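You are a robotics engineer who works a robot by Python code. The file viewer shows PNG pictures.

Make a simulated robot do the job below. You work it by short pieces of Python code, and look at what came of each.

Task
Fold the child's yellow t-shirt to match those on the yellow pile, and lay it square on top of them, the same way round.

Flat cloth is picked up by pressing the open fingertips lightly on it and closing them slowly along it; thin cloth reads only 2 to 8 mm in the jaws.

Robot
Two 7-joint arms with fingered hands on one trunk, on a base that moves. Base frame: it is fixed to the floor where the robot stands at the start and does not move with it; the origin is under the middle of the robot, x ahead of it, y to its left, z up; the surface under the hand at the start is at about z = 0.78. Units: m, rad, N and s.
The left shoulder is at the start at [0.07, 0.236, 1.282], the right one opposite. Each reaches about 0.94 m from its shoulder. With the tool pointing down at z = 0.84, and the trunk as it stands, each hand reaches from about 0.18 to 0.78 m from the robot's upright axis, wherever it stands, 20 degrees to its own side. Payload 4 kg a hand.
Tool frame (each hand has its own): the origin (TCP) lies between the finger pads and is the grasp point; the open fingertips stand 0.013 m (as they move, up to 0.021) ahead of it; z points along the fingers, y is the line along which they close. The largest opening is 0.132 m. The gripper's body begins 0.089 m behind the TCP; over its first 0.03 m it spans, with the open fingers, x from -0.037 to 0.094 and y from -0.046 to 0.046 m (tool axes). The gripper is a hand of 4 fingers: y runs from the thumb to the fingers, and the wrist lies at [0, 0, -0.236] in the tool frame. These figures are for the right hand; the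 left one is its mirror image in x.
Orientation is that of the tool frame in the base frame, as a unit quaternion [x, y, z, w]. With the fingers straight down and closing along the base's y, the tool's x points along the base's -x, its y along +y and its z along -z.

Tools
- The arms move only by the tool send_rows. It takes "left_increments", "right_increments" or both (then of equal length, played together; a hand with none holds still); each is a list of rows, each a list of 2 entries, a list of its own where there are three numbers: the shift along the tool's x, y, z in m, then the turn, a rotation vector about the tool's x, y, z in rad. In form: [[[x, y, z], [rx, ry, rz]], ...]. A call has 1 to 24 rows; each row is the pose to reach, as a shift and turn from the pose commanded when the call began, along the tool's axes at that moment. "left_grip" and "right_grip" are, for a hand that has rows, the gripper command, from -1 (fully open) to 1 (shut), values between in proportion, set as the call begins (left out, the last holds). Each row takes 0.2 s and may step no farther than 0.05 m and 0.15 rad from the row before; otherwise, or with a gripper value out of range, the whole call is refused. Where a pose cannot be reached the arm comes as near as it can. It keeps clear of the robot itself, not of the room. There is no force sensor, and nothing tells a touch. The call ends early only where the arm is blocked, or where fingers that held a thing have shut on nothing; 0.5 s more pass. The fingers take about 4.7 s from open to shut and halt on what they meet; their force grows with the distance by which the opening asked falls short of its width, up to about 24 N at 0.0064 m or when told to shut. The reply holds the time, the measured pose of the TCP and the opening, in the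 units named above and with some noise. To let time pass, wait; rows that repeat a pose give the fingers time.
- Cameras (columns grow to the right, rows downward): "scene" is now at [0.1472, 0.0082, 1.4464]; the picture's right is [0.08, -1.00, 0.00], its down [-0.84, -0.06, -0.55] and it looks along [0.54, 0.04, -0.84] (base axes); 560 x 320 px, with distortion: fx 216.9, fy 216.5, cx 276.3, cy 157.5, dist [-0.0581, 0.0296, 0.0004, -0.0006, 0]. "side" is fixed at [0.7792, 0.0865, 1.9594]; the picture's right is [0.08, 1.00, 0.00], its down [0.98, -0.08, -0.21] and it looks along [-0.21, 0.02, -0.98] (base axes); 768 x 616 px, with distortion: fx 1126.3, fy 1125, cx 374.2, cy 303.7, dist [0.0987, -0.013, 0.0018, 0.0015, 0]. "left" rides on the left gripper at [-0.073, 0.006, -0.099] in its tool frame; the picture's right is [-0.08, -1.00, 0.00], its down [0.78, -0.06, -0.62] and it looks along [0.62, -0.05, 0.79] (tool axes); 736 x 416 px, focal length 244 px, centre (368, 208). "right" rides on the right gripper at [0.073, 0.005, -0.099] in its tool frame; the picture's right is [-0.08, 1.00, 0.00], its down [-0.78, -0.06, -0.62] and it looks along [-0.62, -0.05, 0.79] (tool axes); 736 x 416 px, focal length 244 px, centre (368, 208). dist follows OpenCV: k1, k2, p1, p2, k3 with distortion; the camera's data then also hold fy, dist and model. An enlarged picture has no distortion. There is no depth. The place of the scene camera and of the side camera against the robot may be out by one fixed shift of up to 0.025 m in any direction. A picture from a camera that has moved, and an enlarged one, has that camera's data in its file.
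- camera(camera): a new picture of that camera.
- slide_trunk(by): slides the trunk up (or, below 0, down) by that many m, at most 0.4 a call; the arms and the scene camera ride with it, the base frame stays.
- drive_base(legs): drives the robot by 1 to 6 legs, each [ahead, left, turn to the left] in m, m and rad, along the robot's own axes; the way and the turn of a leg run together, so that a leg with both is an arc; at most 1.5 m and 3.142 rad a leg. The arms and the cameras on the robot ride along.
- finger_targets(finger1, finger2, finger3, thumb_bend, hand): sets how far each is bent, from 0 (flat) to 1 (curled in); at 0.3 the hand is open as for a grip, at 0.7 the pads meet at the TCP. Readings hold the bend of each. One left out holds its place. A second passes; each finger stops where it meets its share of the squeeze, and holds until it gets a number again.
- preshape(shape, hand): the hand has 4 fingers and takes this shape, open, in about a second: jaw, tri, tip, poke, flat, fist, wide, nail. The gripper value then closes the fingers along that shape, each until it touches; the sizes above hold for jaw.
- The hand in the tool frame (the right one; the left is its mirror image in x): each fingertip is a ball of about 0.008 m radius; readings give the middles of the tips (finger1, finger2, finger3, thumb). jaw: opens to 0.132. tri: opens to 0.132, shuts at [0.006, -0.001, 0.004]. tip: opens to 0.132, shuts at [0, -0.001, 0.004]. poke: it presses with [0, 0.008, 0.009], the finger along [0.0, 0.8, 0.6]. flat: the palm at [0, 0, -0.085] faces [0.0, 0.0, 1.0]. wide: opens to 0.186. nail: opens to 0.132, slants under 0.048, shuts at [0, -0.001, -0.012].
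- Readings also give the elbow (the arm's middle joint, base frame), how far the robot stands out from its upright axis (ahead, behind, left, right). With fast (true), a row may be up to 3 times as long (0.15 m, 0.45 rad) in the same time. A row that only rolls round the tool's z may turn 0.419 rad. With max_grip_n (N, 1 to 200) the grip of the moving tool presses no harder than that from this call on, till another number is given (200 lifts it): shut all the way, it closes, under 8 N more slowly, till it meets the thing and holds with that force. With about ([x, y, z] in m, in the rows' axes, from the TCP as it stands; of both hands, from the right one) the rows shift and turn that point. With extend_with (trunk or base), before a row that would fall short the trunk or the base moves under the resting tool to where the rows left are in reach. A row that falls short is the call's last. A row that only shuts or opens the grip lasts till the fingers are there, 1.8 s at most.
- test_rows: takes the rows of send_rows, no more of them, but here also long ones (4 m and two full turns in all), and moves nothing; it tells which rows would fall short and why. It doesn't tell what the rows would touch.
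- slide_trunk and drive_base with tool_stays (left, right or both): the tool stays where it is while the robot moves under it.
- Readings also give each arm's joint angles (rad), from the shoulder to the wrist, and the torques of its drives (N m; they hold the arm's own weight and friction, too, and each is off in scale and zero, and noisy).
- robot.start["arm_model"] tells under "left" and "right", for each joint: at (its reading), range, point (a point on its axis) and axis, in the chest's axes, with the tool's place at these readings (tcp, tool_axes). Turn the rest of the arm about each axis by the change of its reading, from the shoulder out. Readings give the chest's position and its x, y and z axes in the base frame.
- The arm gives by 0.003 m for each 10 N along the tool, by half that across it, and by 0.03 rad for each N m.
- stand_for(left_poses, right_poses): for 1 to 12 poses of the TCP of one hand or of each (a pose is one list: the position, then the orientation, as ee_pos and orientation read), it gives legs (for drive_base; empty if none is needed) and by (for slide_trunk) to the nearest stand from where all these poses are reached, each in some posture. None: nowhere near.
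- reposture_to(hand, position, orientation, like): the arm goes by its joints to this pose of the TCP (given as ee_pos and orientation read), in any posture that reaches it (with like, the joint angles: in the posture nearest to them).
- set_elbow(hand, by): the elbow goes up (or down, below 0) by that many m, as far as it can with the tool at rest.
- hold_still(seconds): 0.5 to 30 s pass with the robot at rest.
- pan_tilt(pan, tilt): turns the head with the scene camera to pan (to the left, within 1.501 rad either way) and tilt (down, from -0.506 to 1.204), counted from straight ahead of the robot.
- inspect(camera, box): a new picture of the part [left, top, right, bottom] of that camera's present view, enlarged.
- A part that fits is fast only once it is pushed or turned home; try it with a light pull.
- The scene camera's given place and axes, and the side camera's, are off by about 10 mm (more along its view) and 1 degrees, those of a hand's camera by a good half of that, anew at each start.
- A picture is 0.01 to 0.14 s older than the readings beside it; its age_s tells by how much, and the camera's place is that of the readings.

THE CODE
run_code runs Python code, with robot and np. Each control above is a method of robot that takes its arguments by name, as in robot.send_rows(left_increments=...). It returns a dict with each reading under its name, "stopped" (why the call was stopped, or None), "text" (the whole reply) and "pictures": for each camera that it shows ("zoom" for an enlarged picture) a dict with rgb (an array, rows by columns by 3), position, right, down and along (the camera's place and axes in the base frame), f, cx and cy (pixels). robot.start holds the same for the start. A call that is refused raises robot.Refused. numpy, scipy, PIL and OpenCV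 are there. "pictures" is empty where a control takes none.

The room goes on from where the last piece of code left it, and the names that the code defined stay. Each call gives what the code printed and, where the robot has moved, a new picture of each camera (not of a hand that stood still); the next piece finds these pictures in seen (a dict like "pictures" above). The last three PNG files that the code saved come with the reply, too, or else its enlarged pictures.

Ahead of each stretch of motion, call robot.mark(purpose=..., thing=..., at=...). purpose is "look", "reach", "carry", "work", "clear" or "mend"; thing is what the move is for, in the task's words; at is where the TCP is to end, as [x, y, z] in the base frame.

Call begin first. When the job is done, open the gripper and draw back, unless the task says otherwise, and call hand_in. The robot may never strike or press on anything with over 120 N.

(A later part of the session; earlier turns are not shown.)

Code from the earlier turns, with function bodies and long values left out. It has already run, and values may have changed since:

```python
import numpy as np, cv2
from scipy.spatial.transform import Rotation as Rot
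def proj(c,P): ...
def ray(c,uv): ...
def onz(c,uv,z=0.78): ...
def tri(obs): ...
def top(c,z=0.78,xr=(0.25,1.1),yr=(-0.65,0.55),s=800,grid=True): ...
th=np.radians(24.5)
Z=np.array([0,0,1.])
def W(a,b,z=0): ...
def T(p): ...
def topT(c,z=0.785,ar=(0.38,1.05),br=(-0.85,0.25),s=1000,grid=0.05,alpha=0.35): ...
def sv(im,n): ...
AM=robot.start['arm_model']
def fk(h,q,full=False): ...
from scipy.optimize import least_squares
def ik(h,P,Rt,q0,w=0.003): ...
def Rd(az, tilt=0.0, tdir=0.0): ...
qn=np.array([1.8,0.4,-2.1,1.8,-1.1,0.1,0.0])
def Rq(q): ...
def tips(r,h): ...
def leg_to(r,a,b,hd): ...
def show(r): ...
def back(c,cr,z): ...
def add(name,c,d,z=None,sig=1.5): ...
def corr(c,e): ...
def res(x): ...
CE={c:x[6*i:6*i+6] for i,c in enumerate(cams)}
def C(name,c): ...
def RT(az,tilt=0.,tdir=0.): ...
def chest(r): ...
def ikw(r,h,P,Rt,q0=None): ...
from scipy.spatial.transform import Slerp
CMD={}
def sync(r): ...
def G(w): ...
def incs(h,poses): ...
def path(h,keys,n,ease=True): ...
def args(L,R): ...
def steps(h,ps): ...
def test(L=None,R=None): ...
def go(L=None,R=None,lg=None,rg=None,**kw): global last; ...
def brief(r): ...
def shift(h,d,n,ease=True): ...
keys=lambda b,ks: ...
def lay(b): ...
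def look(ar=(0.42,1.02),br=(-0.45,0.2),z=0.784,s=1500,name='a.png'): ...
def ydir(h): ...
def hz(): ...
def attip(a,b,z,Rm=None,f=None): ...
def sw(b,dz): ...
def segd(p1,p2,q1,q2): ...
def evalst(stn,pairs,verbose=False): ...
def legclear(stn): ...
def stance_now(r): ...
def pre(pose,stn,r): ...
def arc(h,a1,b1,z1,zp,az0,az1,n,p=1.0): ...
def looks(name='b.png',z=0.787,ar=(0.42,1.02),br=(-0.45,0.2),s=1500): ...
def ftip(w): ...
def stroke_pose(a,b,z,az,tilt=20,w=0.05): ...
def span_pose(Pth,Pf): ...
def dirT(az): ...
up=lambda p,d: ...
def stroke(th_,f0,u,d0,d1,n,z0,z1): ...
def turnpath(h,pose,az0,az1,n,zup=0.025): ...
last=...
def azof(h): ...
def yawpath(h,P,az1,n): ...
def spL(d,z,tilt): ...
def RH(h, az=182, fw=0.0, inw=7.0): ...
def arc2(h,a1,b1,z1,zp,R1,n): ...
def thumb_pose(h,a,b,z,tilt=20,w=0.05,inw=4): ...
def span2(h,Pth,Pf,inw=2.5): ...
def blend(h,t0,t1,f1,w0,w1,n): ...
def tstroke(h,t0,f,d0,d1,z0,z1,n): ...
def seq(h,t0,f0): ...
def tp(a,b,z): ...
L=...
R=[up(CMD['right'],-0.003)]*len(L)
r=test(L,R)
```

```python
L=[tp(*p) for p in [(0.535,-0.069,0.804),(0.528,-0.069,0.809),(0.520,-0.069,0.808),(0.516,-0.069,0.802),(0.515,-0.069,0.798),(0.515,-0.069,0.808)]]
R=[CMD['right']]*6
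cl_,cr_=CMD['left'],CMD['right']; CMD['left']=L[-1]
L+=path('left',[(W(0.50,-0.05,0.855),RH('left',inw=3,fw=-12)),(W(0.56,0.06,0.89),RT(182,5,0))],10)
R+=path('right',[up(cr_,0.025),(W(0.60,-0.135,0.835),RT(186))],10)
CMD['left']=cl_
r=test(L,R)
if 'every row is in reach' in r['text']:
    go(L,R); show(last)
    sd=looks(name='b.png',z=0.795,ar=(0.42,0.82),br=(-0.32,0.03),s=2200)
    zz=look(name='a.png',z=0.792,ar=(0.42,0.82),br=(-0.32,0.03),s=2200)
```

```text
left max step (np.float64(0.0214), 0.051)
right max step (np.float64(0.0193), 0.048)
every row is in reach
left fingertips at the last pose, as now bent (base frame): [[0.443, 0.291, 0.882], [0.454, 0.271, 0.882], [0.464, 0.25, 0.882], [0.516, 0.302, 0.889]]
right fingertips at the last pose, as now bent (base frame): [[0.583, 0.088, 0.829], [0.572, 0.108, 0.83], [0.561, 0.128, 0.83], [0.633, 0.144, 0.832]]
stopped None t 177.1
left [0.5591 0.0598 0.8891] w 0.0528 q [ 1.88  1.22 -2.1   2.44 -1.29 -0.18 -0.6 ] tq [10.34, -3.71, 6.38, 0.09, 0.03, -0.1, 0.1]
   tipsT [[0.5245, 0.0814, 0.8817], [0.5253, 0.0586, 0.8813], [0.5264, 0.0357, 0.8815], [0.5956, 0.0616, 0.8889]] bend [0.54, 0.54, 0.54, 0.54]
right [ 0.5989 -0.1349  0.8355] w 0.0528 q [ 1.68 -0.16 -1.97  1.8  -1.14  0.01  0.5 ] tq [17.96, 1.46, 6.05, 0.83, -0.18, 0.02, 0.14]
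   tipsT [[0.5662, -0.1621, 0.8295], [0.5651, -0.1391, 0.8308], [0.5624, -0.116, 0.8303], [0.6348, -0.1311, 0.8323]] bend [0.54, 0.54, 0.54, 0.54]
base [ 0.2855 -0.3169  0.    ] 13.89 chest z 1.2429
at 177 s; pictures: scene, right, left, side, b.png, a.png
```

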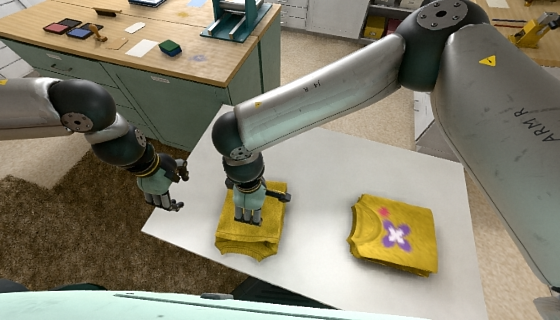

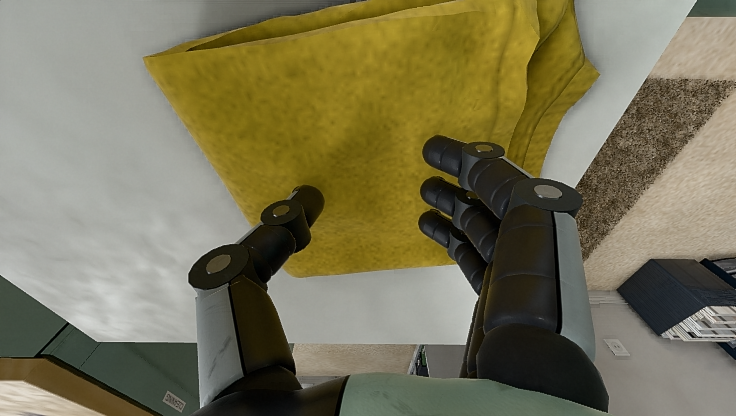

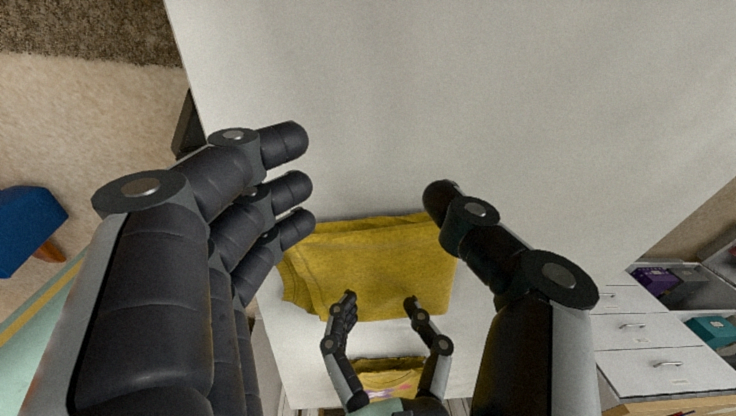

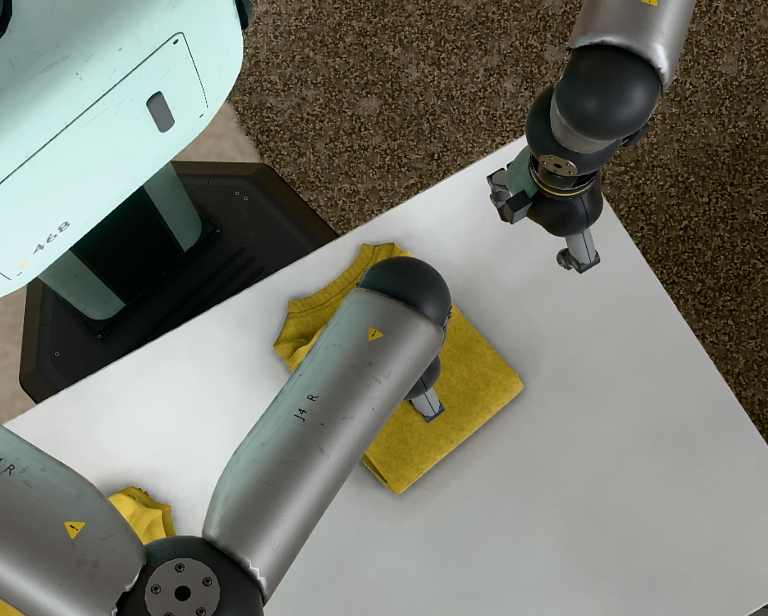

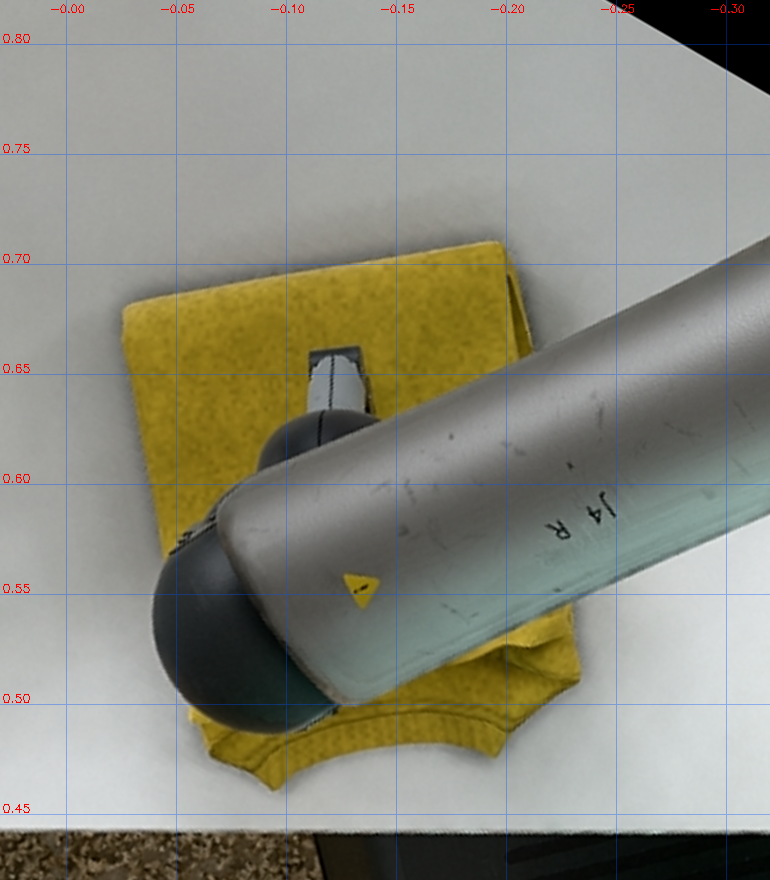

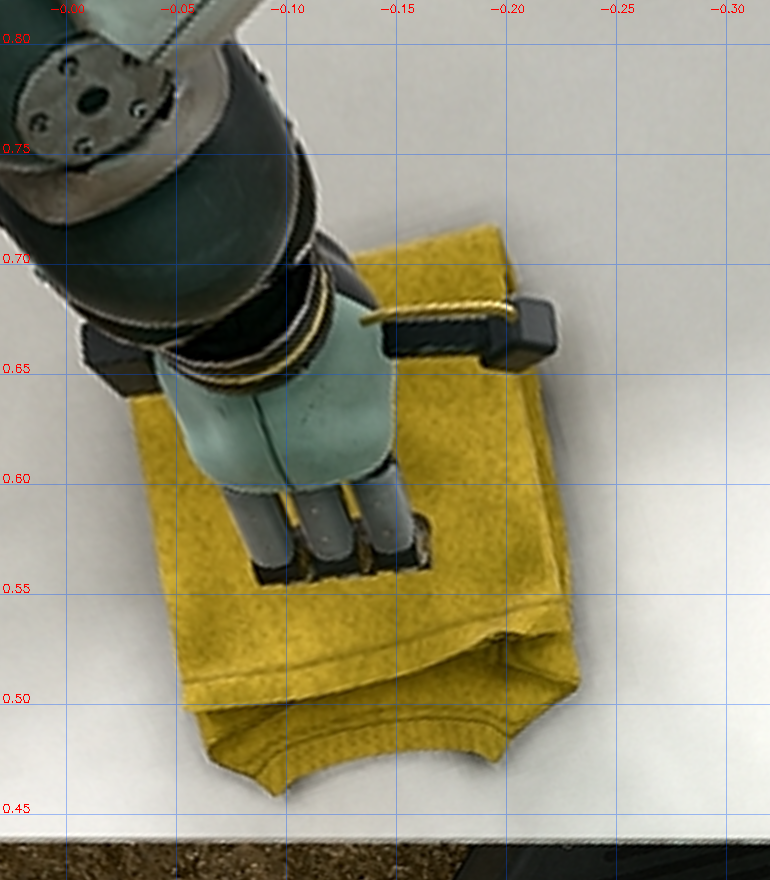

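```python
def RG(h,az,tau,inw=6):
    # y (fingers) toward azimuth az; tool leaned by tau AWAY from the fingers' side (tau<0: toward it), and inward by inw
    Rm=RT(az,tau,az+180); return Rm@Rot.from_rotvec([0,np.radians(inw)*(1 if h=='left' else -1),0]).as_matrix()
print(T(RG('left',180,60)[:,2]),T(RG('right',180,60)[:,2]),T(RG('left',180,60)[:,1]))
def pair(c,az,tau,half=0.064,inw=6):
    l=dirT(az-90); return ((c+half*l,RG('left',az,tau,inw)),(c-half*l,RG('right',az,tau,inw)))
grasp=[pair(W(0.424,-0.135,0.787),180,60),pair(W(0.39,-0.135,0.80),180,60),pair(W(0.47,-0.135,0.92),180,35),pair(W(0.52,-0.135,1.02),180,0),
       ((W(0.424,-0.07,0.787),RG('left',180,60)),(W(0.617,-0.12,0.80),RT(189)))]
for stn in [(0.0,-0.135,0,-0.04),(-0.04,-0.135,0,-0.04),(-0.08,-0.135,0,-0.04),(-0.04,-0.2,7,-0.04),(-0.04,-0.25,14,-0.04),(0.0,-0.25,14,-0.04),(-0.02,-0.3,20,-0.04)]:
    print(stn,evalst(stn,grasp))
print(evalst((-0.02,-0.25,14,-0.04),grasp,True))
az=274
place=[pair(W(0.671,-0.625,1.0),az,0),pair(W(0.666,-0.56,0.93),az,-15),pair(W(0.659,-0.47,0.845),az,-40)]
for stn in [(0.27,-0.45,15,-0.04),(0.27,-0.45,30,-0.04),(0.22,-0.45,30,-0.04),(0.2,-0.5,30,-0.04),(0.2,-0.45,20,-0.04),(0.15,-0.5,30,-0.04),(0.15,-0.6,40,-0.04),(0.12,-0.55,30,-0.04),(0.12,-0.45,20,-0.04),(0.12,-0.7,45,-0.04),(0.12,-0.8,55,-0.04)]:
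    print(stn,legclear(stn),evalst(stn,place))
```

```text
[ 0.86128123 -0.10452846 -0.49726095] [ 0.86128123  0.10452846 -0.49726095] [-5.00000000e-01 -3.95335186e-17 -8.66025404e-01]
(0.0, -0.135, 0, -0.04) (np.float64(0.14), np.float64(0.128))
(-0.04, -0.135, 0, -0.04) (np.float64(0.06), np.float64(0.128))
(-0.08, -0.135, 0, -0.04) (np.float64(-0.39), np.float64(0.128))
(-0.04, -0.2, 7, -0.04) (np.float64(0.0), np.float64(0.128))
(-0.04, -0.25, 14, -0.04) (np.float64(-0.83), np.float64(0.123))
(0.0, -0.25, 14, -0.04) (np.float64(-1.19), np.float64(0.119))
(-0.02, -0.3, 20, -0.04) (np.float64(-1.02), np.float64(0.122))
left [ 0.424 -0.071  0.787] [ 1.4  -0.02 -2.57  2.   -1.47 -1.6   0.82] -0.28
right [ 0.424 -0.199  0.787] [ 0.98  0.37 -1.98  1.99 -0.66 -1.83 -0.4 ] 0.17
left [ 0.39  -0.071  0.8  ] [ 1.41  0.04 -2.57  2.11 -1.39 -1.66  0.72] 0.0
right [ 0.39  -0.199  0.8  ] [ 1.6  -0.4  -2.57  2.01 -1.47 -0.86  1.33] -1.02
left [ 0.47  -0.071  0.92 ] [ 1.64  0.6  -1.86  2.18 -1.02 -0.64 -0.41] 0.33
right [ 0.47  -0.199  0.92 ] [ 1.99  0.11 -2.2   2.22 -1.18 -0.53  0.7 ] 0.29
left [ 0.52  -0.071  1.02 ] [ 2.06  0.23 -2.08  1.5  -1.12  0.56 -0.52] 0.35
right [ 0.52  -0.199  1.02 ] [ 2.1   0.39 -2.05  1.74 -1.11  0.43  0.03] 0.35
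left [ 0.424 -0.07   0.787] [ 0.66  0.75 -1.87  2.04  0.93 -0.79 -2.4 ] 0.47
right [ 0.617 -0.12   0.8  ] [ 1.49 -0.14 -2.14  0.63 -1.16  0.39 -0.61] 0.26
(np.float64(-1.02), np.float64(0.123))
(0.27, -0.45, 15, -0.04) [0.284, 0.012] (np.float64(-0.69), np.float64(0.128))
(0.27, -0.45, 30, -0.04) [0.282, 0.035] (np.float64(-1.65), np.float64(0.128))
(0.22, -0.45, 30, -0.04) [0.292, 0.06] (np.float64(-1.73), np.float64(0.128))
(0.2, -0.5, 30, -0.04) [0.345, 0.029] (np.float64(-1.18), np.float64(0.128))
(0.2, -0.45, 20, -0.04) [0.315, 0.062] (np.float64(-1.06), np.float64(0.128))
(0.15, -0.5, 30, -0.04) [0.359, 0.072] (np.float64(-1.36), np.float64(0.126))
(0.15, -0.6, 40, -0.04) [0.439, 0.035] (np.float64(-1.02), np.float64(0.121))
(0.12, -0.55, 30, -0.04) [0.417, 0.085] (np.float64(-0.97), np.float64(0.116))
(0.12, -0.45, 20, -0.04) [0.345, 0.132] (np.float64(-1.29), np.float64(0.121))
(0.12, -0.7, 45, -0.04) [0.541, 0.053] (np.float64(-0.82), np.float64(0.109))
(0.12, -0.8, 55, -0.04) [0.636, 0.062] (np.float64(-1.17), np.float64(0.105))
at 177 s; pictures: none, as the robot has not moved
```

```python
def ikm(h,P,Rt,q0):
    lo,hi=np.array(AM[h]['range']).T; q0=np.clip(q0,lo+1e-3,hi-1e-3); mid=(lo+hi)/2; hw=(hi-lo)/2
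    def f(q):
        p,r=fk(h,q); m=np.clip(0.4-np.minimum(q-lo,hi-q),0,None)
        return np.r_[(p-P),0.3*Rot.from_matrix(r@Rt.T).as_rotvec(),0.0008*(q-q0),0.004*m]
    s=least_squares(f,q0,bounds=(lo,hi),max_nfev=60); e=f(s.x)
    return s.x,np.linalg.norm(e[:3]),np.linalg.norm(e[3:6])/0.3,np.min(np.minimum(s.x-lo,hi-s.x))
def evalp(stn,pairs,verbose=False):
    a,b,hd,tz=stn; Mz=Rot.from_euler('z',th+np.radians(hd)).as_matrix(); c=W(a,b,1.282+tz)+Mz@np.array([0.003,0.001,0])
    worst={'left':9,'right':9}; dmin=9; qs={}
    for pr in pairs:
        sk={}
        for h,(P,Rt) in zip(['left','right'],pr):
            Rr=Mz.T@Rt
            if h not in qs:
                az=np.arctan2(Rr[1,1],Rr[0,1])%(2*np.pi)-np.pi; q0=qn.copy(); q0[6]=(az if h=='left' else -az)-0.3
            else: q0=qs[h]
            q,e,er,m=ikm(h,Mz.T@(P-c),Rr,q0); qs[h]=q
            if e>0.001 or er>0.006: m=-e*20-er
            m=min(m,q[3]-0.35); worst[h]=min(worst[h],m)
            p,_,pts=fk(h,q,True); sk[h]=[pts[3],pts[4],pts[5]]
            if verbose: print(h,T(P).round(3),q.round(2),round(m,2),'elbow',T(c+Mz@pts[3]).round(2))
        for i in range(2):
            for j in range(2): dmin=min(dmin,segd(sk['left'][i],sk['left'][i+1],sk['right'][j],sk['right'][j+1]))
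    return round(float(worst['left']),2),round(float(worst['right']),2),round(float(dmin),3)
def placep(t): return [pair(W(0.671,-0.625,1.0),az,0),pair(W(0.666,-0.56,0.93),az,-t*0.4),pair(W(0.659,-0.475,0.845),az,-t)]
for stn in [(0.22,-0.42,20,-0.04),(0.22,-0.42,35,-0.04),(0.18,-0.5,35,-0.04),(0.18,-0.5,50,-0.04),(0.15,-0.62,45,-0.04),(0.15,-0.62,60,-0.04),(0.15,-0.75,60,-0.04),(0.17,-0.85,70,-0.04),(0.25,-0.35,10,-0.04),(0.25,-0.35,25,-0.04)]:
    print(stn,legclear(stn),[evalp(stn,placep(t)) for t in (20,35)])
```

```text
(0.22, -0.42, 20, -0.04) [0.279, 0.068] [(-1.39, 0.05, 0.148), (-1.39, 0.05, 0.141)]
(0.22, -0.42, 35, -0.04) [0.252, 0.092] [(-2.47, -1.64, 0.166), (-2.47, -1.64, 0.155)]
(0.18, -0.5, 35, -0.04) [0.341, 0.049] [(-1.6, -0.07, 0.161), (-1.6, -0.07, 0.152)]
(0.18, -0.5, 50, -0.04) [0.339, 0.071] [(-2.71, -2.69, 0.177), (-2.71, -2.69, 0.169)]
(0.15, -0.62, 45, -0.04) [0.456, 0.027] [(-1.18, 0.0, 0.16), (-1.18, 0.0, 0.143)]
(0.15, -0.62, 60, -0.04) [0.472, 0.037] [(-2.29, -2.34, 0.191), (-2.29, -2.34, 0.165)]
(0.15, -0.75, 60, -0.04) [0.585, 0.024] [(-1.14, -0.08, 0.156), (-1.14, -0.23, 0.13)]
(0.17, -0.85, 70, -0.04) [0.682, 0.033] [(-1.07, -0.13, 0.192), (-1.07, -0.49, 0.162)]
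(0.25, -0.35, 10, -0.04) [0.203, 0.105] [(-1.51, 0.09, 0.143), (-1.51, 0.09, 0.128)]
(0.25, -0.35, 25, -0.04) [0.198, 0.128] [(-2.61, -1.27, 0.161), (-2.61, -1.27, 0.145)]
at 177 s; pictures: none, as the robot has not moved
```

```python
def placep(t0,t1): return [pair(W(0.671,-0.625,1.0),az,-t0),pair(W(0.659,-0.475,0.845),az,-t1)]
res_=[]
for a in [0.12,0.17,0.21,0.25]:
    for b in [-0.40,-0.46,-0.52,-0.58,-0.66,-0.76]:
        for hd in [0,12,24,36,50]:
            stn=(a,b,hd,-0.04)
            if min(legclear(stn))<0.025: continue
            # quick reject by wrist distance
            e=evalp(stn,placep(20,30)); res_.append((min(e[:2]),stn,e,min(legclear(stn))))
for x_ in sorted(res_,key=lambda t:-t[0])[:12]: print(x_)
```

```text
(0.17, (0.25, -0.46, 12, -0.04), (0.2, 0.17, 0.126), 0.025)
(0.12, (0.21, -0.46, 12, -0.04), (0.2, 0.12, 0.127), 0.057)
(0.12, (0.25, -0.4, 0, -0.04), (0.22, 0.12, 0.11), 0.076)
(0.1, (0.17, -0.52, 24, -0.04), (0.14, 0.1, 0.137), 0.053)
(0.09, (0.21, -0.4, 0, -0.04), (0.25, 0.09, 0.111), 0.103)
(0.06, (0.17, -0.46, 12, -0.04), (0.2, 0.06, 0.121), 0.09)
(0.03, (0.21, -0.4, 12, -0.04), (0.03, 0.11, 0.134), 0.092)
(0.03, (0.25, -0.4, 12, -0.04), (0.03, 0.13, 0.132), 0.063)
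(0.02, (0.17, -0.4, 12, -0.04), (0.02, 0.1, 0.131), 0.125)
(0.01, (0.17, -0.4, 0, -0.04), (0.26, 0.01, 0.1), 0.13)
(0.01, (0.25, -0.46, 24, -0.04), (0.01, 0.08, 0.143), 0.026)
(0.0, (0.12, -0.52, 24, -0.04), (0.08, 0.0, 0.12), 0.099)
at 177 s; pictures: none, as the robot has not moved
```

```python
def graspp(t,bc=-0.16): return [((W(0.45,bc+0.12,0.89),RG('left',180,15)),(W(0.617,-0.118,0.80),RT(189))),((W(0.424,bc+0.064,0.785),RG('left',180,t)),(W(0.617,-0.118,0.80),RT(189))),((W(0.424,bc+0.064,0.785),RG('left',180,t)),(W(0.51,bc,0.80),RT(180))),pair(W(0.424,bc,0.785),180,t),pair(W(0.47,bc,0.92),180,25),pair(W(0.49,bc,1.03),180,0)]
for stn in [(0.0,-0.16,0,-0.04),(-0.03,-0.16,0,-0.04),(0.03,-0.16,0,-0.04),(0.0,-0.2,6,-0.04),(0.0,-0.16,0,-0.1)]:
    print(stn,[evalp(stn,graspp(t)) for t in (45,55)])
print(evalp((0.0,-0.17,0,-0.04),graspp(52),True))
print(evalp((0.22,-0.46,14,-0.04),[pair(W(0.671,-0.625,1.05),az,-10,inw=8)]+placep(20,30),True))
```

```text
(0.0, -0.16, 0, -0.04) [(0.27, 0.15, 0.177), (0.27, 0.15, 0.177)]
(-0.03, -0.16, 0, -0.04) [(0.37, 0.01, 0.169), (0.35, 0.01, 0.159)]
(0.03, -0.16, 0, -0.04) [(0.18, 0.18, 0.172), (0.18, 0.18, 0.172)]
(0.0, -0.2, 6, -0.04) [(0.18, 0.0, 0.13), (0.2, 0.22, 0.17)]
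(0.0, -0.16, 0, -0.1) [(0.01, 0.02, 0.066), (0.22, 0.19, 0.177)]
left [ 0.45 -0.04  0.89] [ 1.82  0.65 -2.06  2.24 -1.07 -0.3  -0.07] 0.27 elbow [0.36 0.25 1.3 ]
right [ 0.617 -0.118  0.8  ] [ 1.51 -0.3  -2.23  0.64 -1.1   0.47 -0.66] 0.1 elbow [ 0.39 -0.28  1.21]
left [ 0.424 -0.096  0.785] [ 1.22  0.38 -2.18  2.15 -0.98 -1.57 -0.03] 0.37 elbow [0.37 0.17 1.11]
right [ 0.617 -0.118  0.8  ] [ 1.51 -0.3  -2.22  0.63 -1.12  0.45 -0.67] 0.1 elbow [ 0.39 -0.28  1.2 ]
left [ 0.424 -0.096  0.785] [ 1.21  0.38 -2.16  2.14 -1.01 -1.58 -0.01] 0.37 elbow [0.37 0.17 1.11]
right [ 0.51 -0.16  0.8 ] [ 1.62  0.05 -2.08  1.44 -1.07  0.11 -0.16] 0.4 elbow [ 0.42 -0.39  1.24]
left [ 0.424 -0.096  0.785] [ 1.19  0.38 -2.14  2.14 -1.05 -1.58  0.01] 0.37 elbow [0.37 0.17 1.11]
right [ 0.424 -0.224  0.785] [ 1.17  0.38 -2.12  2.13 -0.89 -1.58 -0.17] 0.39 elbow [ 0.37 -0.51  1.1 ]
left [ 0.47  -0.096  0.92 ] [ 1.88  0.44 -2.04  2.26 -1.1  -0.43  0.15] 0.26 elbow [0.38 0.19 1.33]
right [ 0.47  -0.224  0.92 ] [ 1.89  0.36 -2.04  2.23 -1.1  -0.42  0.2 ] 0.29 elbow [ 0.39 -0.5   1.33]
left [ 0.49  -0.096  1.03 ] [ 2.16  0.42 -2.04  1.9  -1.08  0.45 -0.09] 0.38 elbow [0.35 0.18 1.41]
right [ 0.49  -0.224  1.03 ] [ 2.15  0.37 -2.02  1.87 -1.08  0.46 -0.06] 0.39 elbow [ 0.36 -0.51  1.41]
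(0.26, 0.1, 0.177)
left [ 0.607 -0.629  1.05 ] [ 2.15 -0.36 -1.66  1.61 -1.09  0.34  1.94] 0.04 elbow [ 0.52 -0.3   1.41]
right [ 0.735 -0.621  1.05 ] [ 2.39  0.57 -2.39  1.91 -1.31  0.61 -1.9 ] 0.16 elbow [ 0.6  -0.78  1.45]
left [ 0.607 -0.629  1.   ] [ 1.88 -0.23 -1.66  1.74 -1.04  0.08  1.89] 0.17 elbow [ 0.56 -0.25  1.34]
right [ 0.735 -0.621  1.   ] [ 2.27  0.43 -2.42  1.92 -1.3   0.49 -1.77] 0.15 elbow [ 0.63 -0.73  1.43]
left [ 0.595 -0.479  0.845] [ 1.56  0.28 -2.01  2.06 -0.63 -0.28  1.45] 0.46 elbow [ 0.54 -0.06  1.23]
right [ 0.723 -0.471  0.845] [ 1.78 -0.13 -2.4   1.38 -1.31  0.5  -1.6 ] 0.15 elbow [ 0.66 -0.53  1.29]
(0.04, 0.15, 0.13)
at 177 s; pictures: none, as the robot has not moved
```

```python
stn=(0.025,-0.17,0,-0.04)
robot.mark(purpose='reach',thing="folded yellow t-shirt",at=W(0.615,-0.118,0.80).tolist())
last=robot.drive_base(legs=[leg_to(last,*stn[:3])],tool_stays='right'); show(last); sync(last)
zz=look(name='a.png',z=0.792,ar=(0.35,0.82),br=(-0.7,0.05),s=1400)
```

```text
stopped None t 183.9
left [0.3825 0.1314 0.8894] w 0.0528 q [ 1.88  1.22 -2.1   2.44 -1.29 -0.18 -0.6 ] tq [11.2, -1.98, 6.03, 0.06, 0.11, -0.11, 0.0]
   tipsT [[0.3541, 0.1607, 0.882], [0.3494, 0.1384, 0.8816], [0.3449, 0.1158, 0.8818], [0.4183, 0.1244, 0.8892]] bend [0.54, 0.54, 0.54, 0.54]
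right [ 0.6007 -0.1343  0.8352] w 0.0528 q [ 1.72 -0.11 -2.2   1.18 -1.02  0.36 -0.33] tq [23.68, 1.14, 5.66, -2.93, -0.12, 0.08, 0.07]
   tipsT [[0.5678, -0.1612, 0.8292], [0.5669, -0.1383, 0.8304], [0.5644, -0.1152, 0.8299], [0.6366, -0.1308, 0.8321]] bend [0.54, 0.54, 0.54, 0.54]
base [ 0.0226 -0.1678  0.    ] -0.15 chest z 1.2422
at 184 s; pictures: scene, left, side, a.png
```

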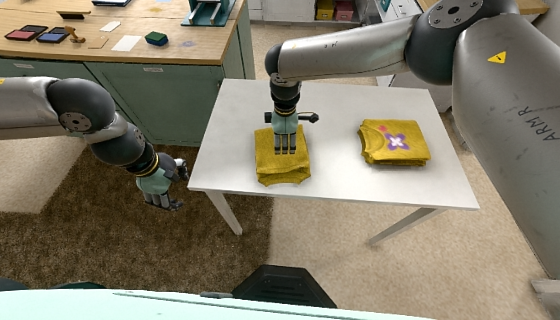

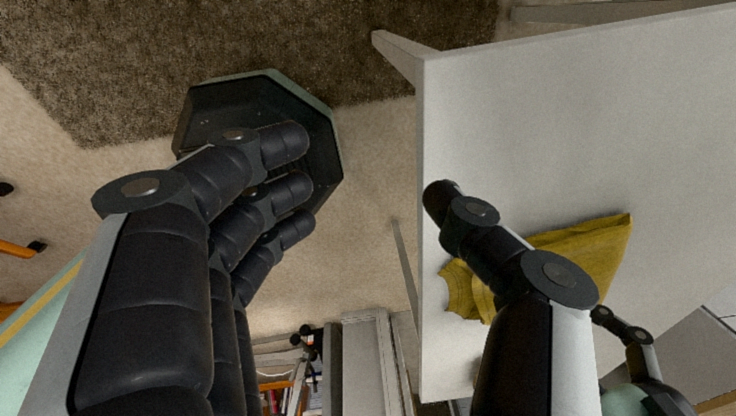

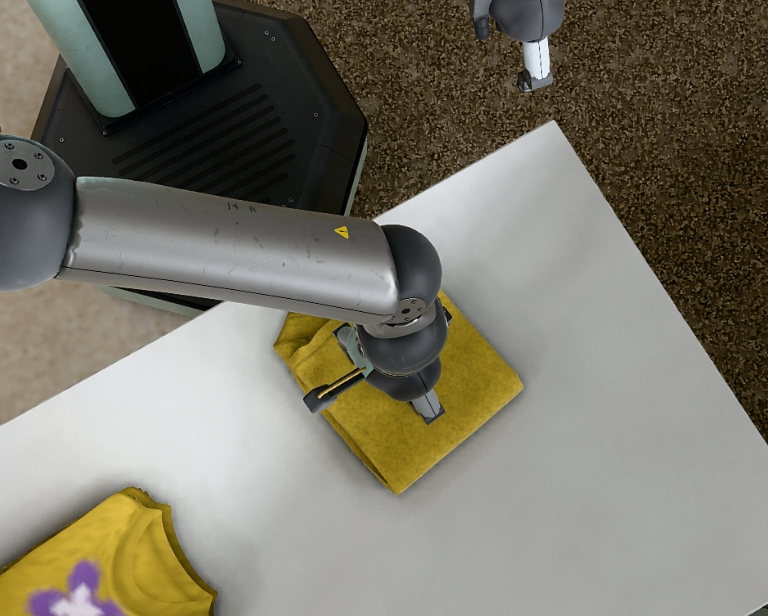

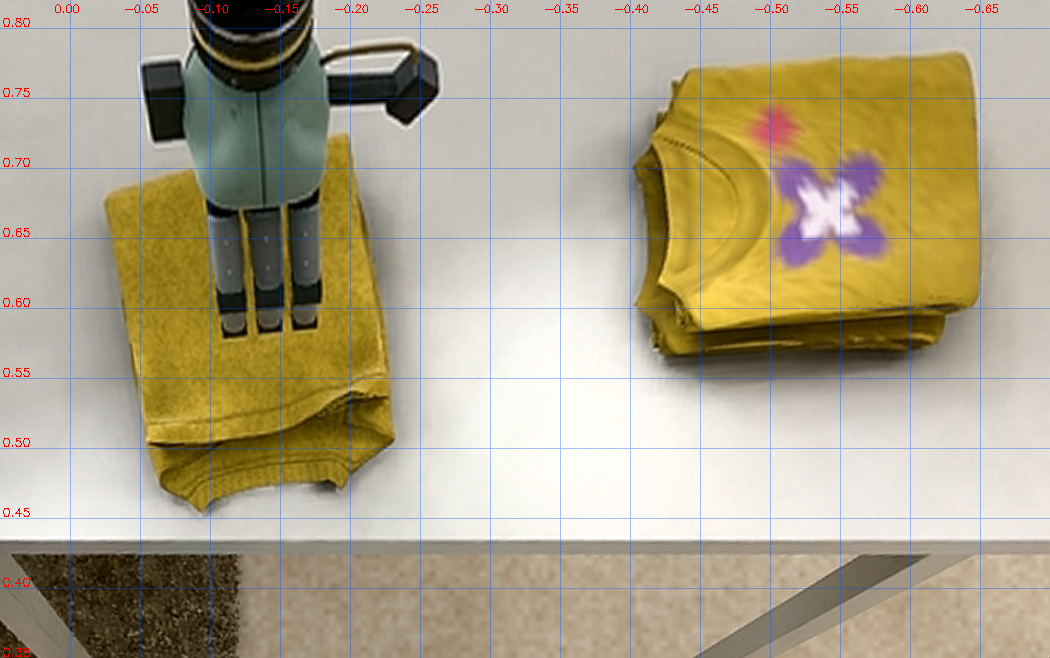

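```python
print({k:(np.round(T(v[0]),4)) for k,v in CMD.items()})
print([k for k in last.keys()])
```

```text
{'left': array([0.3825, 0.1314, 0.8894]), 'right': array([ 0.6007, -0.1343,  0.8352])}
['stopped', 'text', 'clock', 'left_ee_pos', 'left_orientation', 'left_grip_width', 'left_shape', 'left_bend', 'left_fingertips', 'left_joint angles', 'left_joint torques', 'left_elbow', 'right_ee_pos', 'right_orientation', 'right_grip_width', 'right_shape', 'right_bend', 'right_fingertips', 'right_joint angles', 'right_joint torques', 'right_elbow', 'trunk travel left (down, up)', 'robot x, y, heading', 'stands out', 'chest position', 'chest axes', 'head pan, tilt', 'pictures']
at 184 s; pictures: none, as the robot has not moved
```

```python
show(last)
zz=look(ar=(0.36,0.90),br=(-0.75,0.1),z=0.797,s=1200,name='a.png')
sd=looks('b.png',z=0.797,ar=(0.36,0.90),br=(-0.55,0.1),s=1400)
sc=robot.camera(camera='scene')['pictures']['scene']
from PIL import Image
Image.fromarray(sc['rgb']).resize((1120,640),Image.LANCZOS).save('c.png')
print(last['head pan, tilt'])
```

```text
stopped None t 183.9
left [0.3825 0.1314 0.8894] w 0.0528 q [ 1.88  1.22 -2.1   2.44 -1.29 -0.18 -0.6 ] tq [11.2, -1.98, 6.03, 0.06, 0.11, -0.11, 0.0]
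   tipsT [[0.3541, 0.1607, 0.882], [0.3494, 0.1384, 0.8816], [0.3449, 0.1158, 0.8818], [0.4183, 0.1244, 0.8892]] bend [0.54, 0.54, 0.54, 0.54]
right [ 0.6007 -0.1343  0.8352] w 0.0528 q [ 1.72 -0.11 -2.2   1.18 -1.02  0.36 -0.33] tq [23.68, 1.14, 5.66, -2.93, -0.12, 0.08, 0.07]
   tipsT [[0.5678, -0.1612, 0.8292], [0.5669, -0.1383, 0.8304], [0.5644, -0.1152, 0.8299], [0.6366, -0.1308, 0.8321]] bend [0.54, 0.54, 0.54, 0.54]
base [ 0.0226 -0.1678  0.    ] -0.15 chest z 1.2422
[0.075, 0.99]
at 184 s; pictures: a.png, b.png, c.png
```

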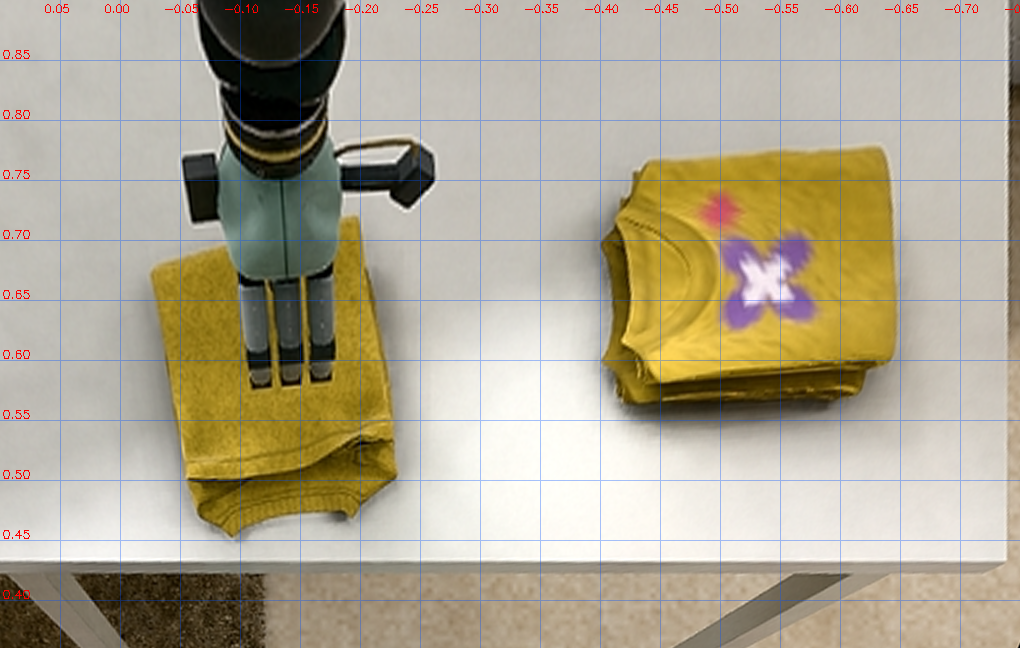

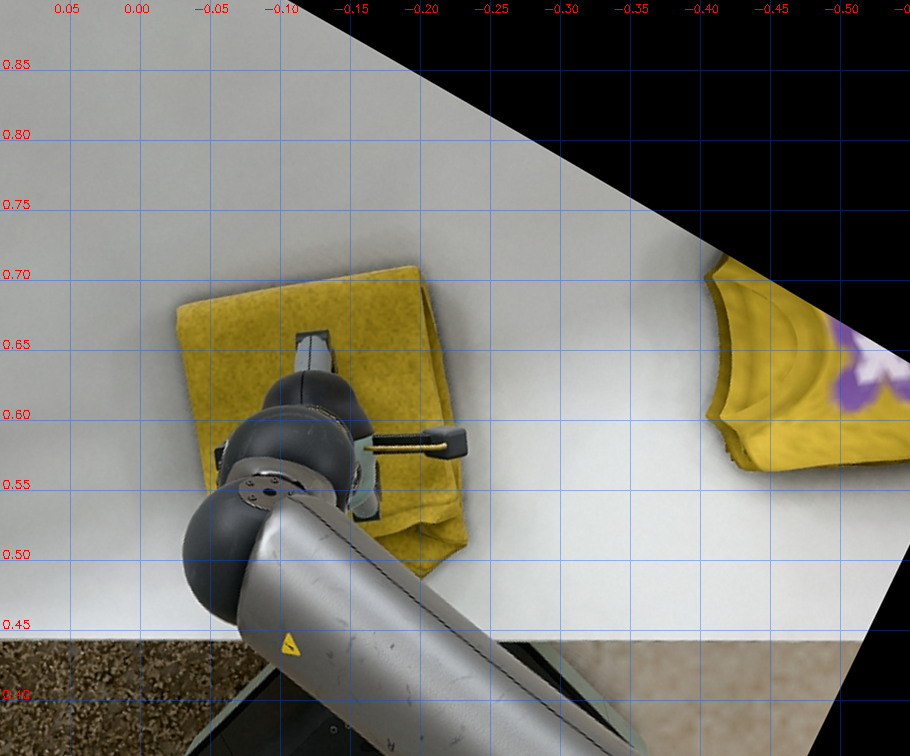

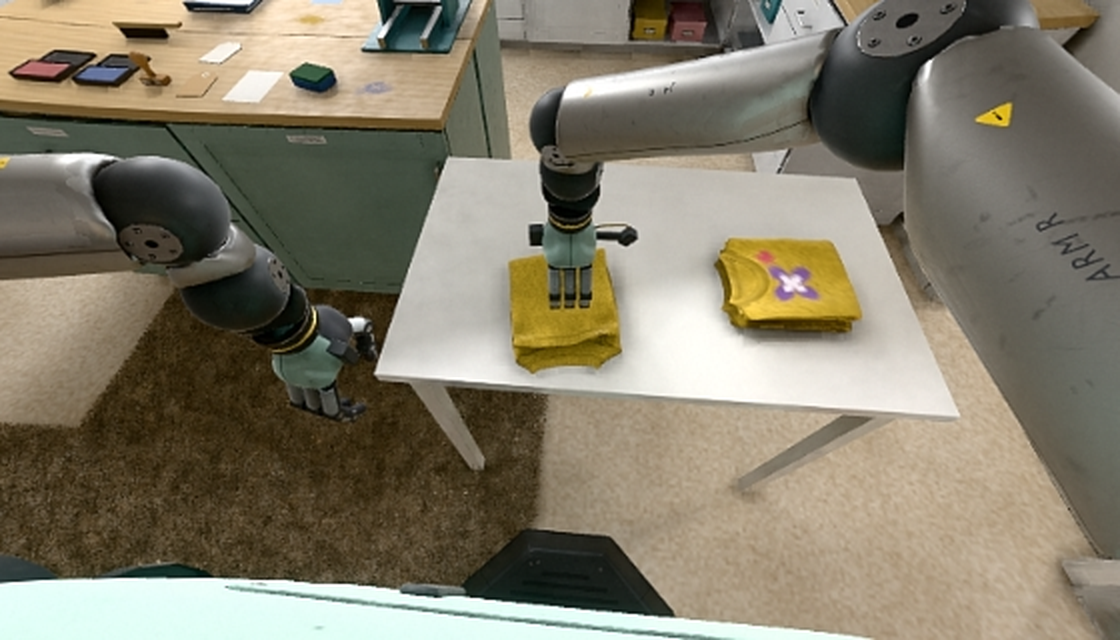

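```python
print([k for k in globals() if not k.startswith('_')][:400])
z1=robot.inspect(camera='scene',box=[245,140,325,195])['pictures']['zoom']; sv(z1['rgb'],'a.png')
z2=robot.inspect(camera='scene',box=[115,140,205,220])['pictures']['zoom']; sv(z2['rgb'],'b.png')
rr=robot.camera(camera='right')['pictures']['right']; sv(rr['rgb'],'c.png')
print(robot.start['arm_model']['left'])
```

```text
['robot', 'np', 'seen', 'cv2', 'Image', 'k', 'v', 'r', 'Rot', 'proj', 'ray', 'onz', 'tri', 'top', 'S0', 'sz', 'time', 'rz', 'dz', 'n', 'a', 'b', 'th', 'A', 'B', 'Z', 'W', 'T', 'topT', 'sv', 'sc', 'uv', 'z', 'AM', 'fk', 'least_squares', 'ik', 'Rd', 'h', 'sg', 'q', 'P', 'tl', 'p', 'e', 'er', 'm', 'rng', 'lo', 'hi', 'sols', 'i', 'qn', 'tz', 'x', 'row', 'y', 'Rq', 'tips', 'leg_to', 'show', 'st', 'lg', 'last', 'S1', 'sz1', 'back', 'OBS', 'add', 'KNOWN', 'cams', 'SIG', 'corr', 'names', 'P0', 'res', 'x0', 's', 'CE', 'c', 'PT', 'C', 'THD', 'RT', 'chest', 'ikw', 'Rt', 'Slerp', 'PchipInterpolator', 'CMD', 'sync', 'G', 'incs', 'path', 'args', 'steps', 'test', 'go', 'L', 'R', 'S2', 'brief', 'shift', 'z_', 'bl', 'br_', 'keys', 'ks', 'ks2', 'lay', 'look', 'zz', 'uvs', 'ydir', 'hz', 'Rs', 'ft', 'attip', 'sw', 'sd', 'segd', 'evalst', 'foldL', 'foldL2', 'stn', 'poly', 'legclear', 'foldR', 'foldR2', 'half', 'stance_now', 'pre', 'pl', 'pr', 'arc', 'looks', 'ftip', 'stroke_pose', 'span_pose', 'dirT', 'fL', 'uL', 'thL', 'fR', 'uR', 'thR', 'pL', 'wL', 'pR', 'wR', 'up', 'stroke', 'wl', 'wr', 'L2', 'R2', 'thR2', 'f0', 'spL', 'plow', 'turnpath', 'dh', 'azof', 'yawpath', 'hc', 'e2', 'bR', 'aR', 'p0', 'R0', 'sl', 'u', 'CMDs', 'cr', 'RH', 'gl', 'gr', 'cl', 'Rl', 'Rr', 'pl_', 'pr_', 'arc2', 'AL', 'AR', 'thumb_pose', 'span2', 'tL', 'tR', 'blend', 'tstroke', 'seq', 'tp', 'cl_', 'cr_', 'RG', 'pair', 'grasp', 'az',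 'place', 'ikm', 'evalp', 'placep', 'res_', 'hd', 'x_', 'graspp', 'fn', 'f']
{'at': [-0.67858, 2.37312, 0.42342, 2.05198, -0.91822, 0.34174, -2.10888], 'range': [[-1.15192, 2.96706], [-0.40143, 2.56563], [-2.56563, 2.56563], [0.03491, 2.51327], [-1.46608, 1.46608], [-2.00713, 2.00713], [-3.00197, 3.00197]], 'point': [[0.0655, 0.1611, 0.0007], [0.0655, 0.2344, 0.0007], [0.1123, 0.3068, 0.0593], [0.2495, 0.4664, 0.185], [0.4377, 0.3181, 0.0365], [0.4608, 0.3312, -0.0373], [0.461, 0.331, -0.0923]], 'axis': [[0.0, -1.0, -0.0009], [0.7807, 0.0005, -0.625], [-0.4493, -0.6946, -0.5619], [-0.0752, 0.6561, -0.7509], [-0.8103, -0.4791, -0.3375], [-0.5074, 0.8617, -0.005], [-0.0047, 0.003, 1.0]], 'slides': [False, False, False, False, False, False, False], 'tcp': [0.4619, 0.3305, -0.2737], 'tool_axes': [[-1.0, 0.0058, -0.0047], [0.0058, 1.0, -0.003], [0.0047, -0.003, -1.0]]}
at 184 s; pictures: a.png, b.png, c.png
```

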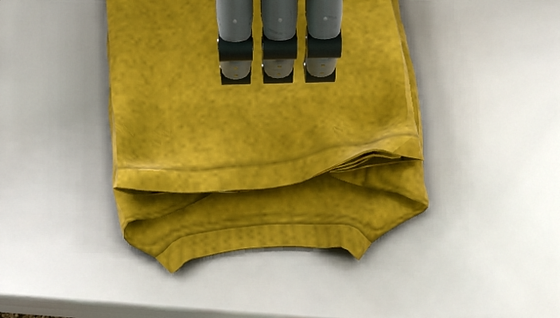

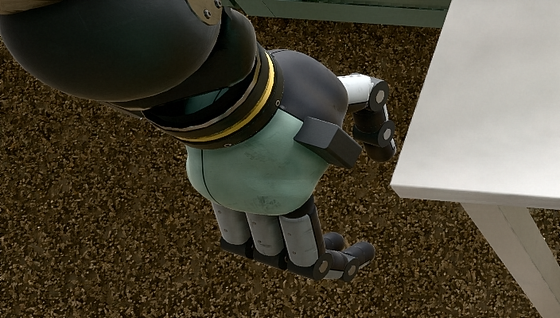

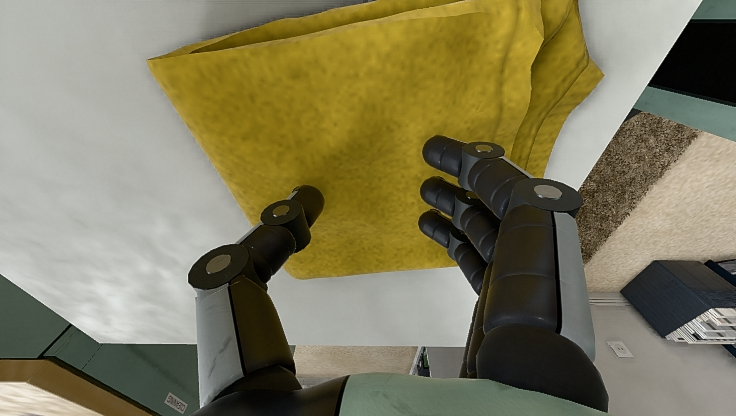

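```python
Rt_=Rq(last['right_orientation']); Pt=np.array(last['right_ee_pos'])
c=C('right',rr) if 'right' in CE else rr
def onx(uv,x):
    o=Rt_.T@(c['position']-Pt); d=Rt_.T@ray(c,uv); return o+d*(x-o[0])/d[0]
print('PIP',onx((547,191),0.034).round(3),'DIP',onx((484,149),0.033).round(3),'tip',onx((440,152),0.023).round(3))
print('thumb PIP',onx((216,262),0.012).round(3),'DIP',onx((280,211),0.011).round(3),'tip',onx((308,200),0.0).round(3))
print(last['right_fingertips'])
z1c=C('scene',z1)
ax=np.array([0.988,0.156]); lat=np.array([-0.156,0.988]); o=np.array([0.469,-0.146])
def dl(p): q=T(p)[:2]-o; return np.round([q@ax,q@lat,p[2]],4)
for nm,uv,z in [('tipL',(171,272),0.786),('tipR',(360,261),0.786),('shL',(124,238),0.786),('shR',(427,205),0.786),('hemL',(113,188),0.8),('hemMid',(270,188),0.8),('hemR1',(370,152),0.805),('hemR',(421,157),0.8),('hemRlow',(370,168),0.797)]:
    print(nm,dl(onz(z1c,uv,z)))
for nm,uv1,uv2 in [('tipR',(360,261),(603,75))]:
    p,e=tri([(z1c,uv1),(c,uv2)]); print(nm,dl(p),e)
for uv in [(541,5),(544,35),(532,65),(530,100),(515,145)]:
    print(uv,[dl(onz(c,uv,z)) for z in (0.797,0.805)])
```

```text
PIP [ 0.034  0.047 -0.05 ] DIP [ 0.033  0.042 -0.021] tip [ 0.023  0.032 -0.   ]
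thumb PIP [ 0.012 -0.055 -0.05 ] DIP [ 0.011 -0.041 -0.022] tip [ 0.    -0.036  0.001]
[[0.0235, 0.0354, 0.006], [0.0006, 0.034, 0.0047], [-0.0227, 0.0342, 0.0052], [0.0001, -0.0361, 0.0032]]
tipL [-0.0037  0.0548  0.786 ]
tipR [-0.005  -0.0493  0.786 ]
shL [0.019  0.0799 0.786 ]
shR [ 0.0266 -0.0915  0.786 ]
hemL [0.0434 0.0842 0.8   ]
hemMid [ 0.0367 -0.0031  0.8   ]
hemR1 [ 0.0526 -0.0609  0.805 ]
hemR [ 0.05 -0.09  0.8 ]
hemRlow [ 0.0468 -0.0608  0.797 ]
tipR [-0.0035 -0.0448  0.7861] [0.0047, 0.0047]
(541, 5) [array([ 0.0475, -0.0771,  0.797 ]), array([ 0.0519, -0.0774,  0.805 ])]
(544, 35) [array([ 0.0428, -0.0653,  0.797 ]), array([ 0.0474, -0.0662,  0.805 ])]
(532, 65) [array([ 0.045 , -0.0529,  0.797 ]), array([ 0.0495, -0.0546,  0.805 ])]
(530, 100) [array([ 0.0414, -0.0355,  0.797 ]), array([ 0.0461, -0.0381,  0.805 ])]
(515, 145) [array([ 0.0435, -0.0092,  0.797 ]), array([ 0.0481, -0.0133,  0.805 ])]
at 184 s; pictures: none, as the robot has not moved
```

```python
print(last['stands out'],last['trunk travel left (down, up)'])
for sa in [0.0226,-0.04,-0.10]:
  for tz in [-0.04,-0.14,-0.24]:
    out=[]
    for tau in [52,62,72,82]:
        out.append((tau,evalp((sa,-0.168,0,tz),[pair(W(0.424,-0.17,0.785),180,tau)])))
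    print(sa,tz,out)
```

```text
[0.65, 0.29, 0.63, 0.3] [-0.722, 0.218]
0.0226 -0.04 [(52, (0.34, 0.33, 0.177)), (62, (0.15, 0.15, 0.177)), (72, (0.0, 0.0, 0.177)), (82, (-0.56, -0.57, 0.165))]
0.0226 -0.14 [(52, (-0.44, -0.44, 0.07)), (62, (0.12, 0.11, 0.177)), (72, (-0.12, -0.12, 0.181)), (82, (-0.69, -0.7, 0.186))]
0.0226 -0.24 [(52, (-0.64, -0.68, 0.034)), (62, (-0.98, -1.01, 0.048)), (72, (-0.41, -0.43, 0.165)), (82, (-0.68, -0.69, 0.204))]
-0.04 -0.04 [(52, (0.31, 0.29, 0.164)), (62, (0.3, 0.29, 0.149)), (72, (0.12, 0.12, 0.145)), (82, (0.0, 0.0, 0.16))]
-0.04 -0.14 [(52, (0.0, 0.0, 0.062)), (62, (0.22, 0.22, 0.177)), (72, (0.12, 0.12, 0.177)), (82, (-0.08, -0.08, 0.178))]
-0.04 -0.24 [(52, (0.02, 0.02, 0.091)), (62, (-0.27, -0.27, 0.074)), (72, (0.05, 0.04, 0.177)), (82, (-0.04, -0.04, 0.179))]
-0.1 -0.04 [(52, (0.2, 0.18, 0.177)), (62, (0.06, 0.05, 0.135)), (72, (0.13, 0.12, 0.116)), (82, (0.11, 0.11, 0.118))]
-0.1 -0.14 [(52, (0.28, 0.29, 0.141)), (62, (0.36, 0.35, 0.177)), (72, (0.3, 0.3, 0.177)), (82, (0.09, 0.09, 0.164))]
-0.1 -0.24 [(52, (0.19, 0.18, 0.128)), (62, (0.05, 0.05, 0.071)), (72, (0.18, 0.18, 0.177)), (82, (0.16, 0.16, 0.177))]
at 184 s; pictures: none, as the robot has not moved
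```

```python
for sa in [0.0226,-0.04]:
  for tz in [0.06,0.0,-0.04]:
    out=[]
    for tau in [52,62,72,82]:
        out.append((tau,evalp((sa,-0.168,0,tz),[pair(W(0.424,-0.17,0.785),180,tau)])))
    print(sa,tz,out)
evalp((0.0226,-0.168,0,-0.04),[pair(W(0.424,-0.17,0.785),180,t) for t in (40,52,62,70)],True)
for tau in [55,62,68,75]:
    L=path('left',[(W(0.37,0.0,0.83),RG('left',178,tau*0.6)),(W(0.424,-0.106,0.785),RG('left',180,tau))],14)
    print(tau); test(L,None)
```

```text
0.0226 0.06 [(52, (0.08, 0.07, 0.112)), (62, (0.12, 0.12, 0.115)), (72, (0.06, 0.05, 0.116)), (82, (-0.21, -0.23, 0.115))]
0.0226 0.0 [(52, (0.34, 0.33, 0.157)), (62, (0.17, 0.16, 0.151)), (72, (0.0, 0.0, 0.152)), (82, (-0.45, -0.46, 0.147))]
0.0226 -0.04 [(52, (0.34, 0.33, 0.177)), (62, (0.15, 0.15, 0.177)), (72, (0.0, 0.0, 0.177)), (82, (-0.56, -0.57, 0.165))]
-0.04 0.06 [(52, (-0.11, -0.13, 0.157)), (62, (-0.09, -0.1, 0.072)), (72, (0.0, 0.0, 0.093)), (82, (0.0, 0.0, 0.095))]
-0.04 0.0 [(52, (0.11, 0.09, 0.161)), (62, (0.17, 0.16, 0.122)), (72, (0.15, 0.15, 0.124)), (82, (0.0, 0.0, 0.13))]
-0.04 -0.04 [(52, (0.31, 0.29, 0.164)), (62, (0.3, 0.29, 0.149)), (72, (0.12, 0.12, 0.145)), (82, (0.0, 0.0, 0.16))]
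left [ 0.424 -0.106  0.785] [ 1.51 -0.04 -2.4   2.18 -1.38 -1.11  0.84] 0.09 elbow [0.44 0.03 1.2 ]
right [ 0.424 -0.234  0.785] [ 1.51 -0.02 -2.4   2.19 -1.37 -1.12  0.83] 0.09 elbow [ 0.44 -0.37  1.2 ]
left [ 0.424 -0.106  0.785] [ 1.51 -0.23 -2.57  2.11 -1.47 -1.17  1.12] -0.5 elbow [ 0.42 -0.03  1.2 ]
right [ 0.424 -0.234  0.785] [ 1.5  -0.21 -2.57  2.11 -1.47 -1.2   1.1 ] -0.51 elbow [ 0.43 -0.32  1.19]
left [ 0.424 -0.106  0.785] [ 1.08  0.31 -2.21  2.09 -0.96 -1.87 -0.03] 0.14 elbow [0.38 0.15 1.07]
right [ 0.424 -0.234  0.785] [ 1.08  0.32 -2.22  2.09 -0.97 -1.87 -0.02] 0.14 elbow [ 0.38 -0.49  1.07]
left [ 0.424 -0.106  0.785] [ 1.08  0.23 -2.33  2.01 -0.87 -2.01 -0.  ] 0.0 elbow [0.38 0.12 1.06]
right [ 0.424 -0.234  0.785] [ 1.09  0.23 -2.34  2.02 -0.87 -2.01  0.  ] 0.0 elbow [ 0.39 -0.46  1.06]
55
left max step (np.float64(0.0233), 0.087)
left hand would fall short: row 3, 4, 5, 6, 7, 8, 9, 10, 11, 12, 13 (row 3: joint 4 at its end (1 is at the shoulder); short by 0.016 m and 0.052 rad; another posture of the arm reaches the last pose; with extend_with the robot looks for a place from which the rows are in reach)
left fingertips at the last pose, as now bent (base frame): [[0.408, 0.094, 0.752], [0.416, 0.073, 0.754], [0.424, 0.051, 0.756], [0.451, 0.089, 0.813]]
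62
left max step (np.float64(0.0232), 0.098)
left hand would fall short: row 3, 4, 5, 6, 7, 8, 9, 10, 11, 12, 13, 14 (row 3: joint 4, 5 at its end (1 is at the shoulder); short by 0.016 m and 0.07 rad; another posture of the arm reaches the last pose; with extend_with the robot looks for a place from which the rows are in reach)
left fingertips at the last pose, as now bent (base frame): [[0.412, 0.096, 0.751], [0.42, 0.074, 0.753], [0.427, 0.053, 0.754], [0.448, 0.087, 0.816]]
68
left max step (np.float64(0.0232), 0.108)
left hand would fall short: row 2, 3, 4, 5, 6, 7, 8, 9, 10, 11, 12, 13, 14 (row 2: joint 4 at its end (1 is at the shoulder); short by 0.003 m and 0.017 rad; another posture of the arm reaches the last pose; with extend_with the robot looks for a place from which the rows are in reach)
left fingertips at the last pose, as now bent (base frame): [[0.415, 0.097, 0.75], [0.423, 0.076, 0.752], [0.43, 0.054, 0.753], [0.445, 0.086, 0.818]]
75
left max step (np.float64(0.0232), 0.119)
left hand would fall short: row 2, 3, 4, 5, 6, 7, 8, 9, 10, 11, 12, 13, 14 (row 2: joint 4 at its end (1 is at the shoulder); short by 0.005 m and 0.017 rad; another posture of the arm reaches the last pose; with extend_with the robot looks for a place from which the rows are in reach)
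left fingertips at the last pose, as now bent (base frame): [[0.419, 0.099, 0.75], [0.427, 0.078, 0.751], [0.434, 0.056, 0.752], [0.441, 0.084, 0.819]]
at 184 s; pictures: scene, side
```

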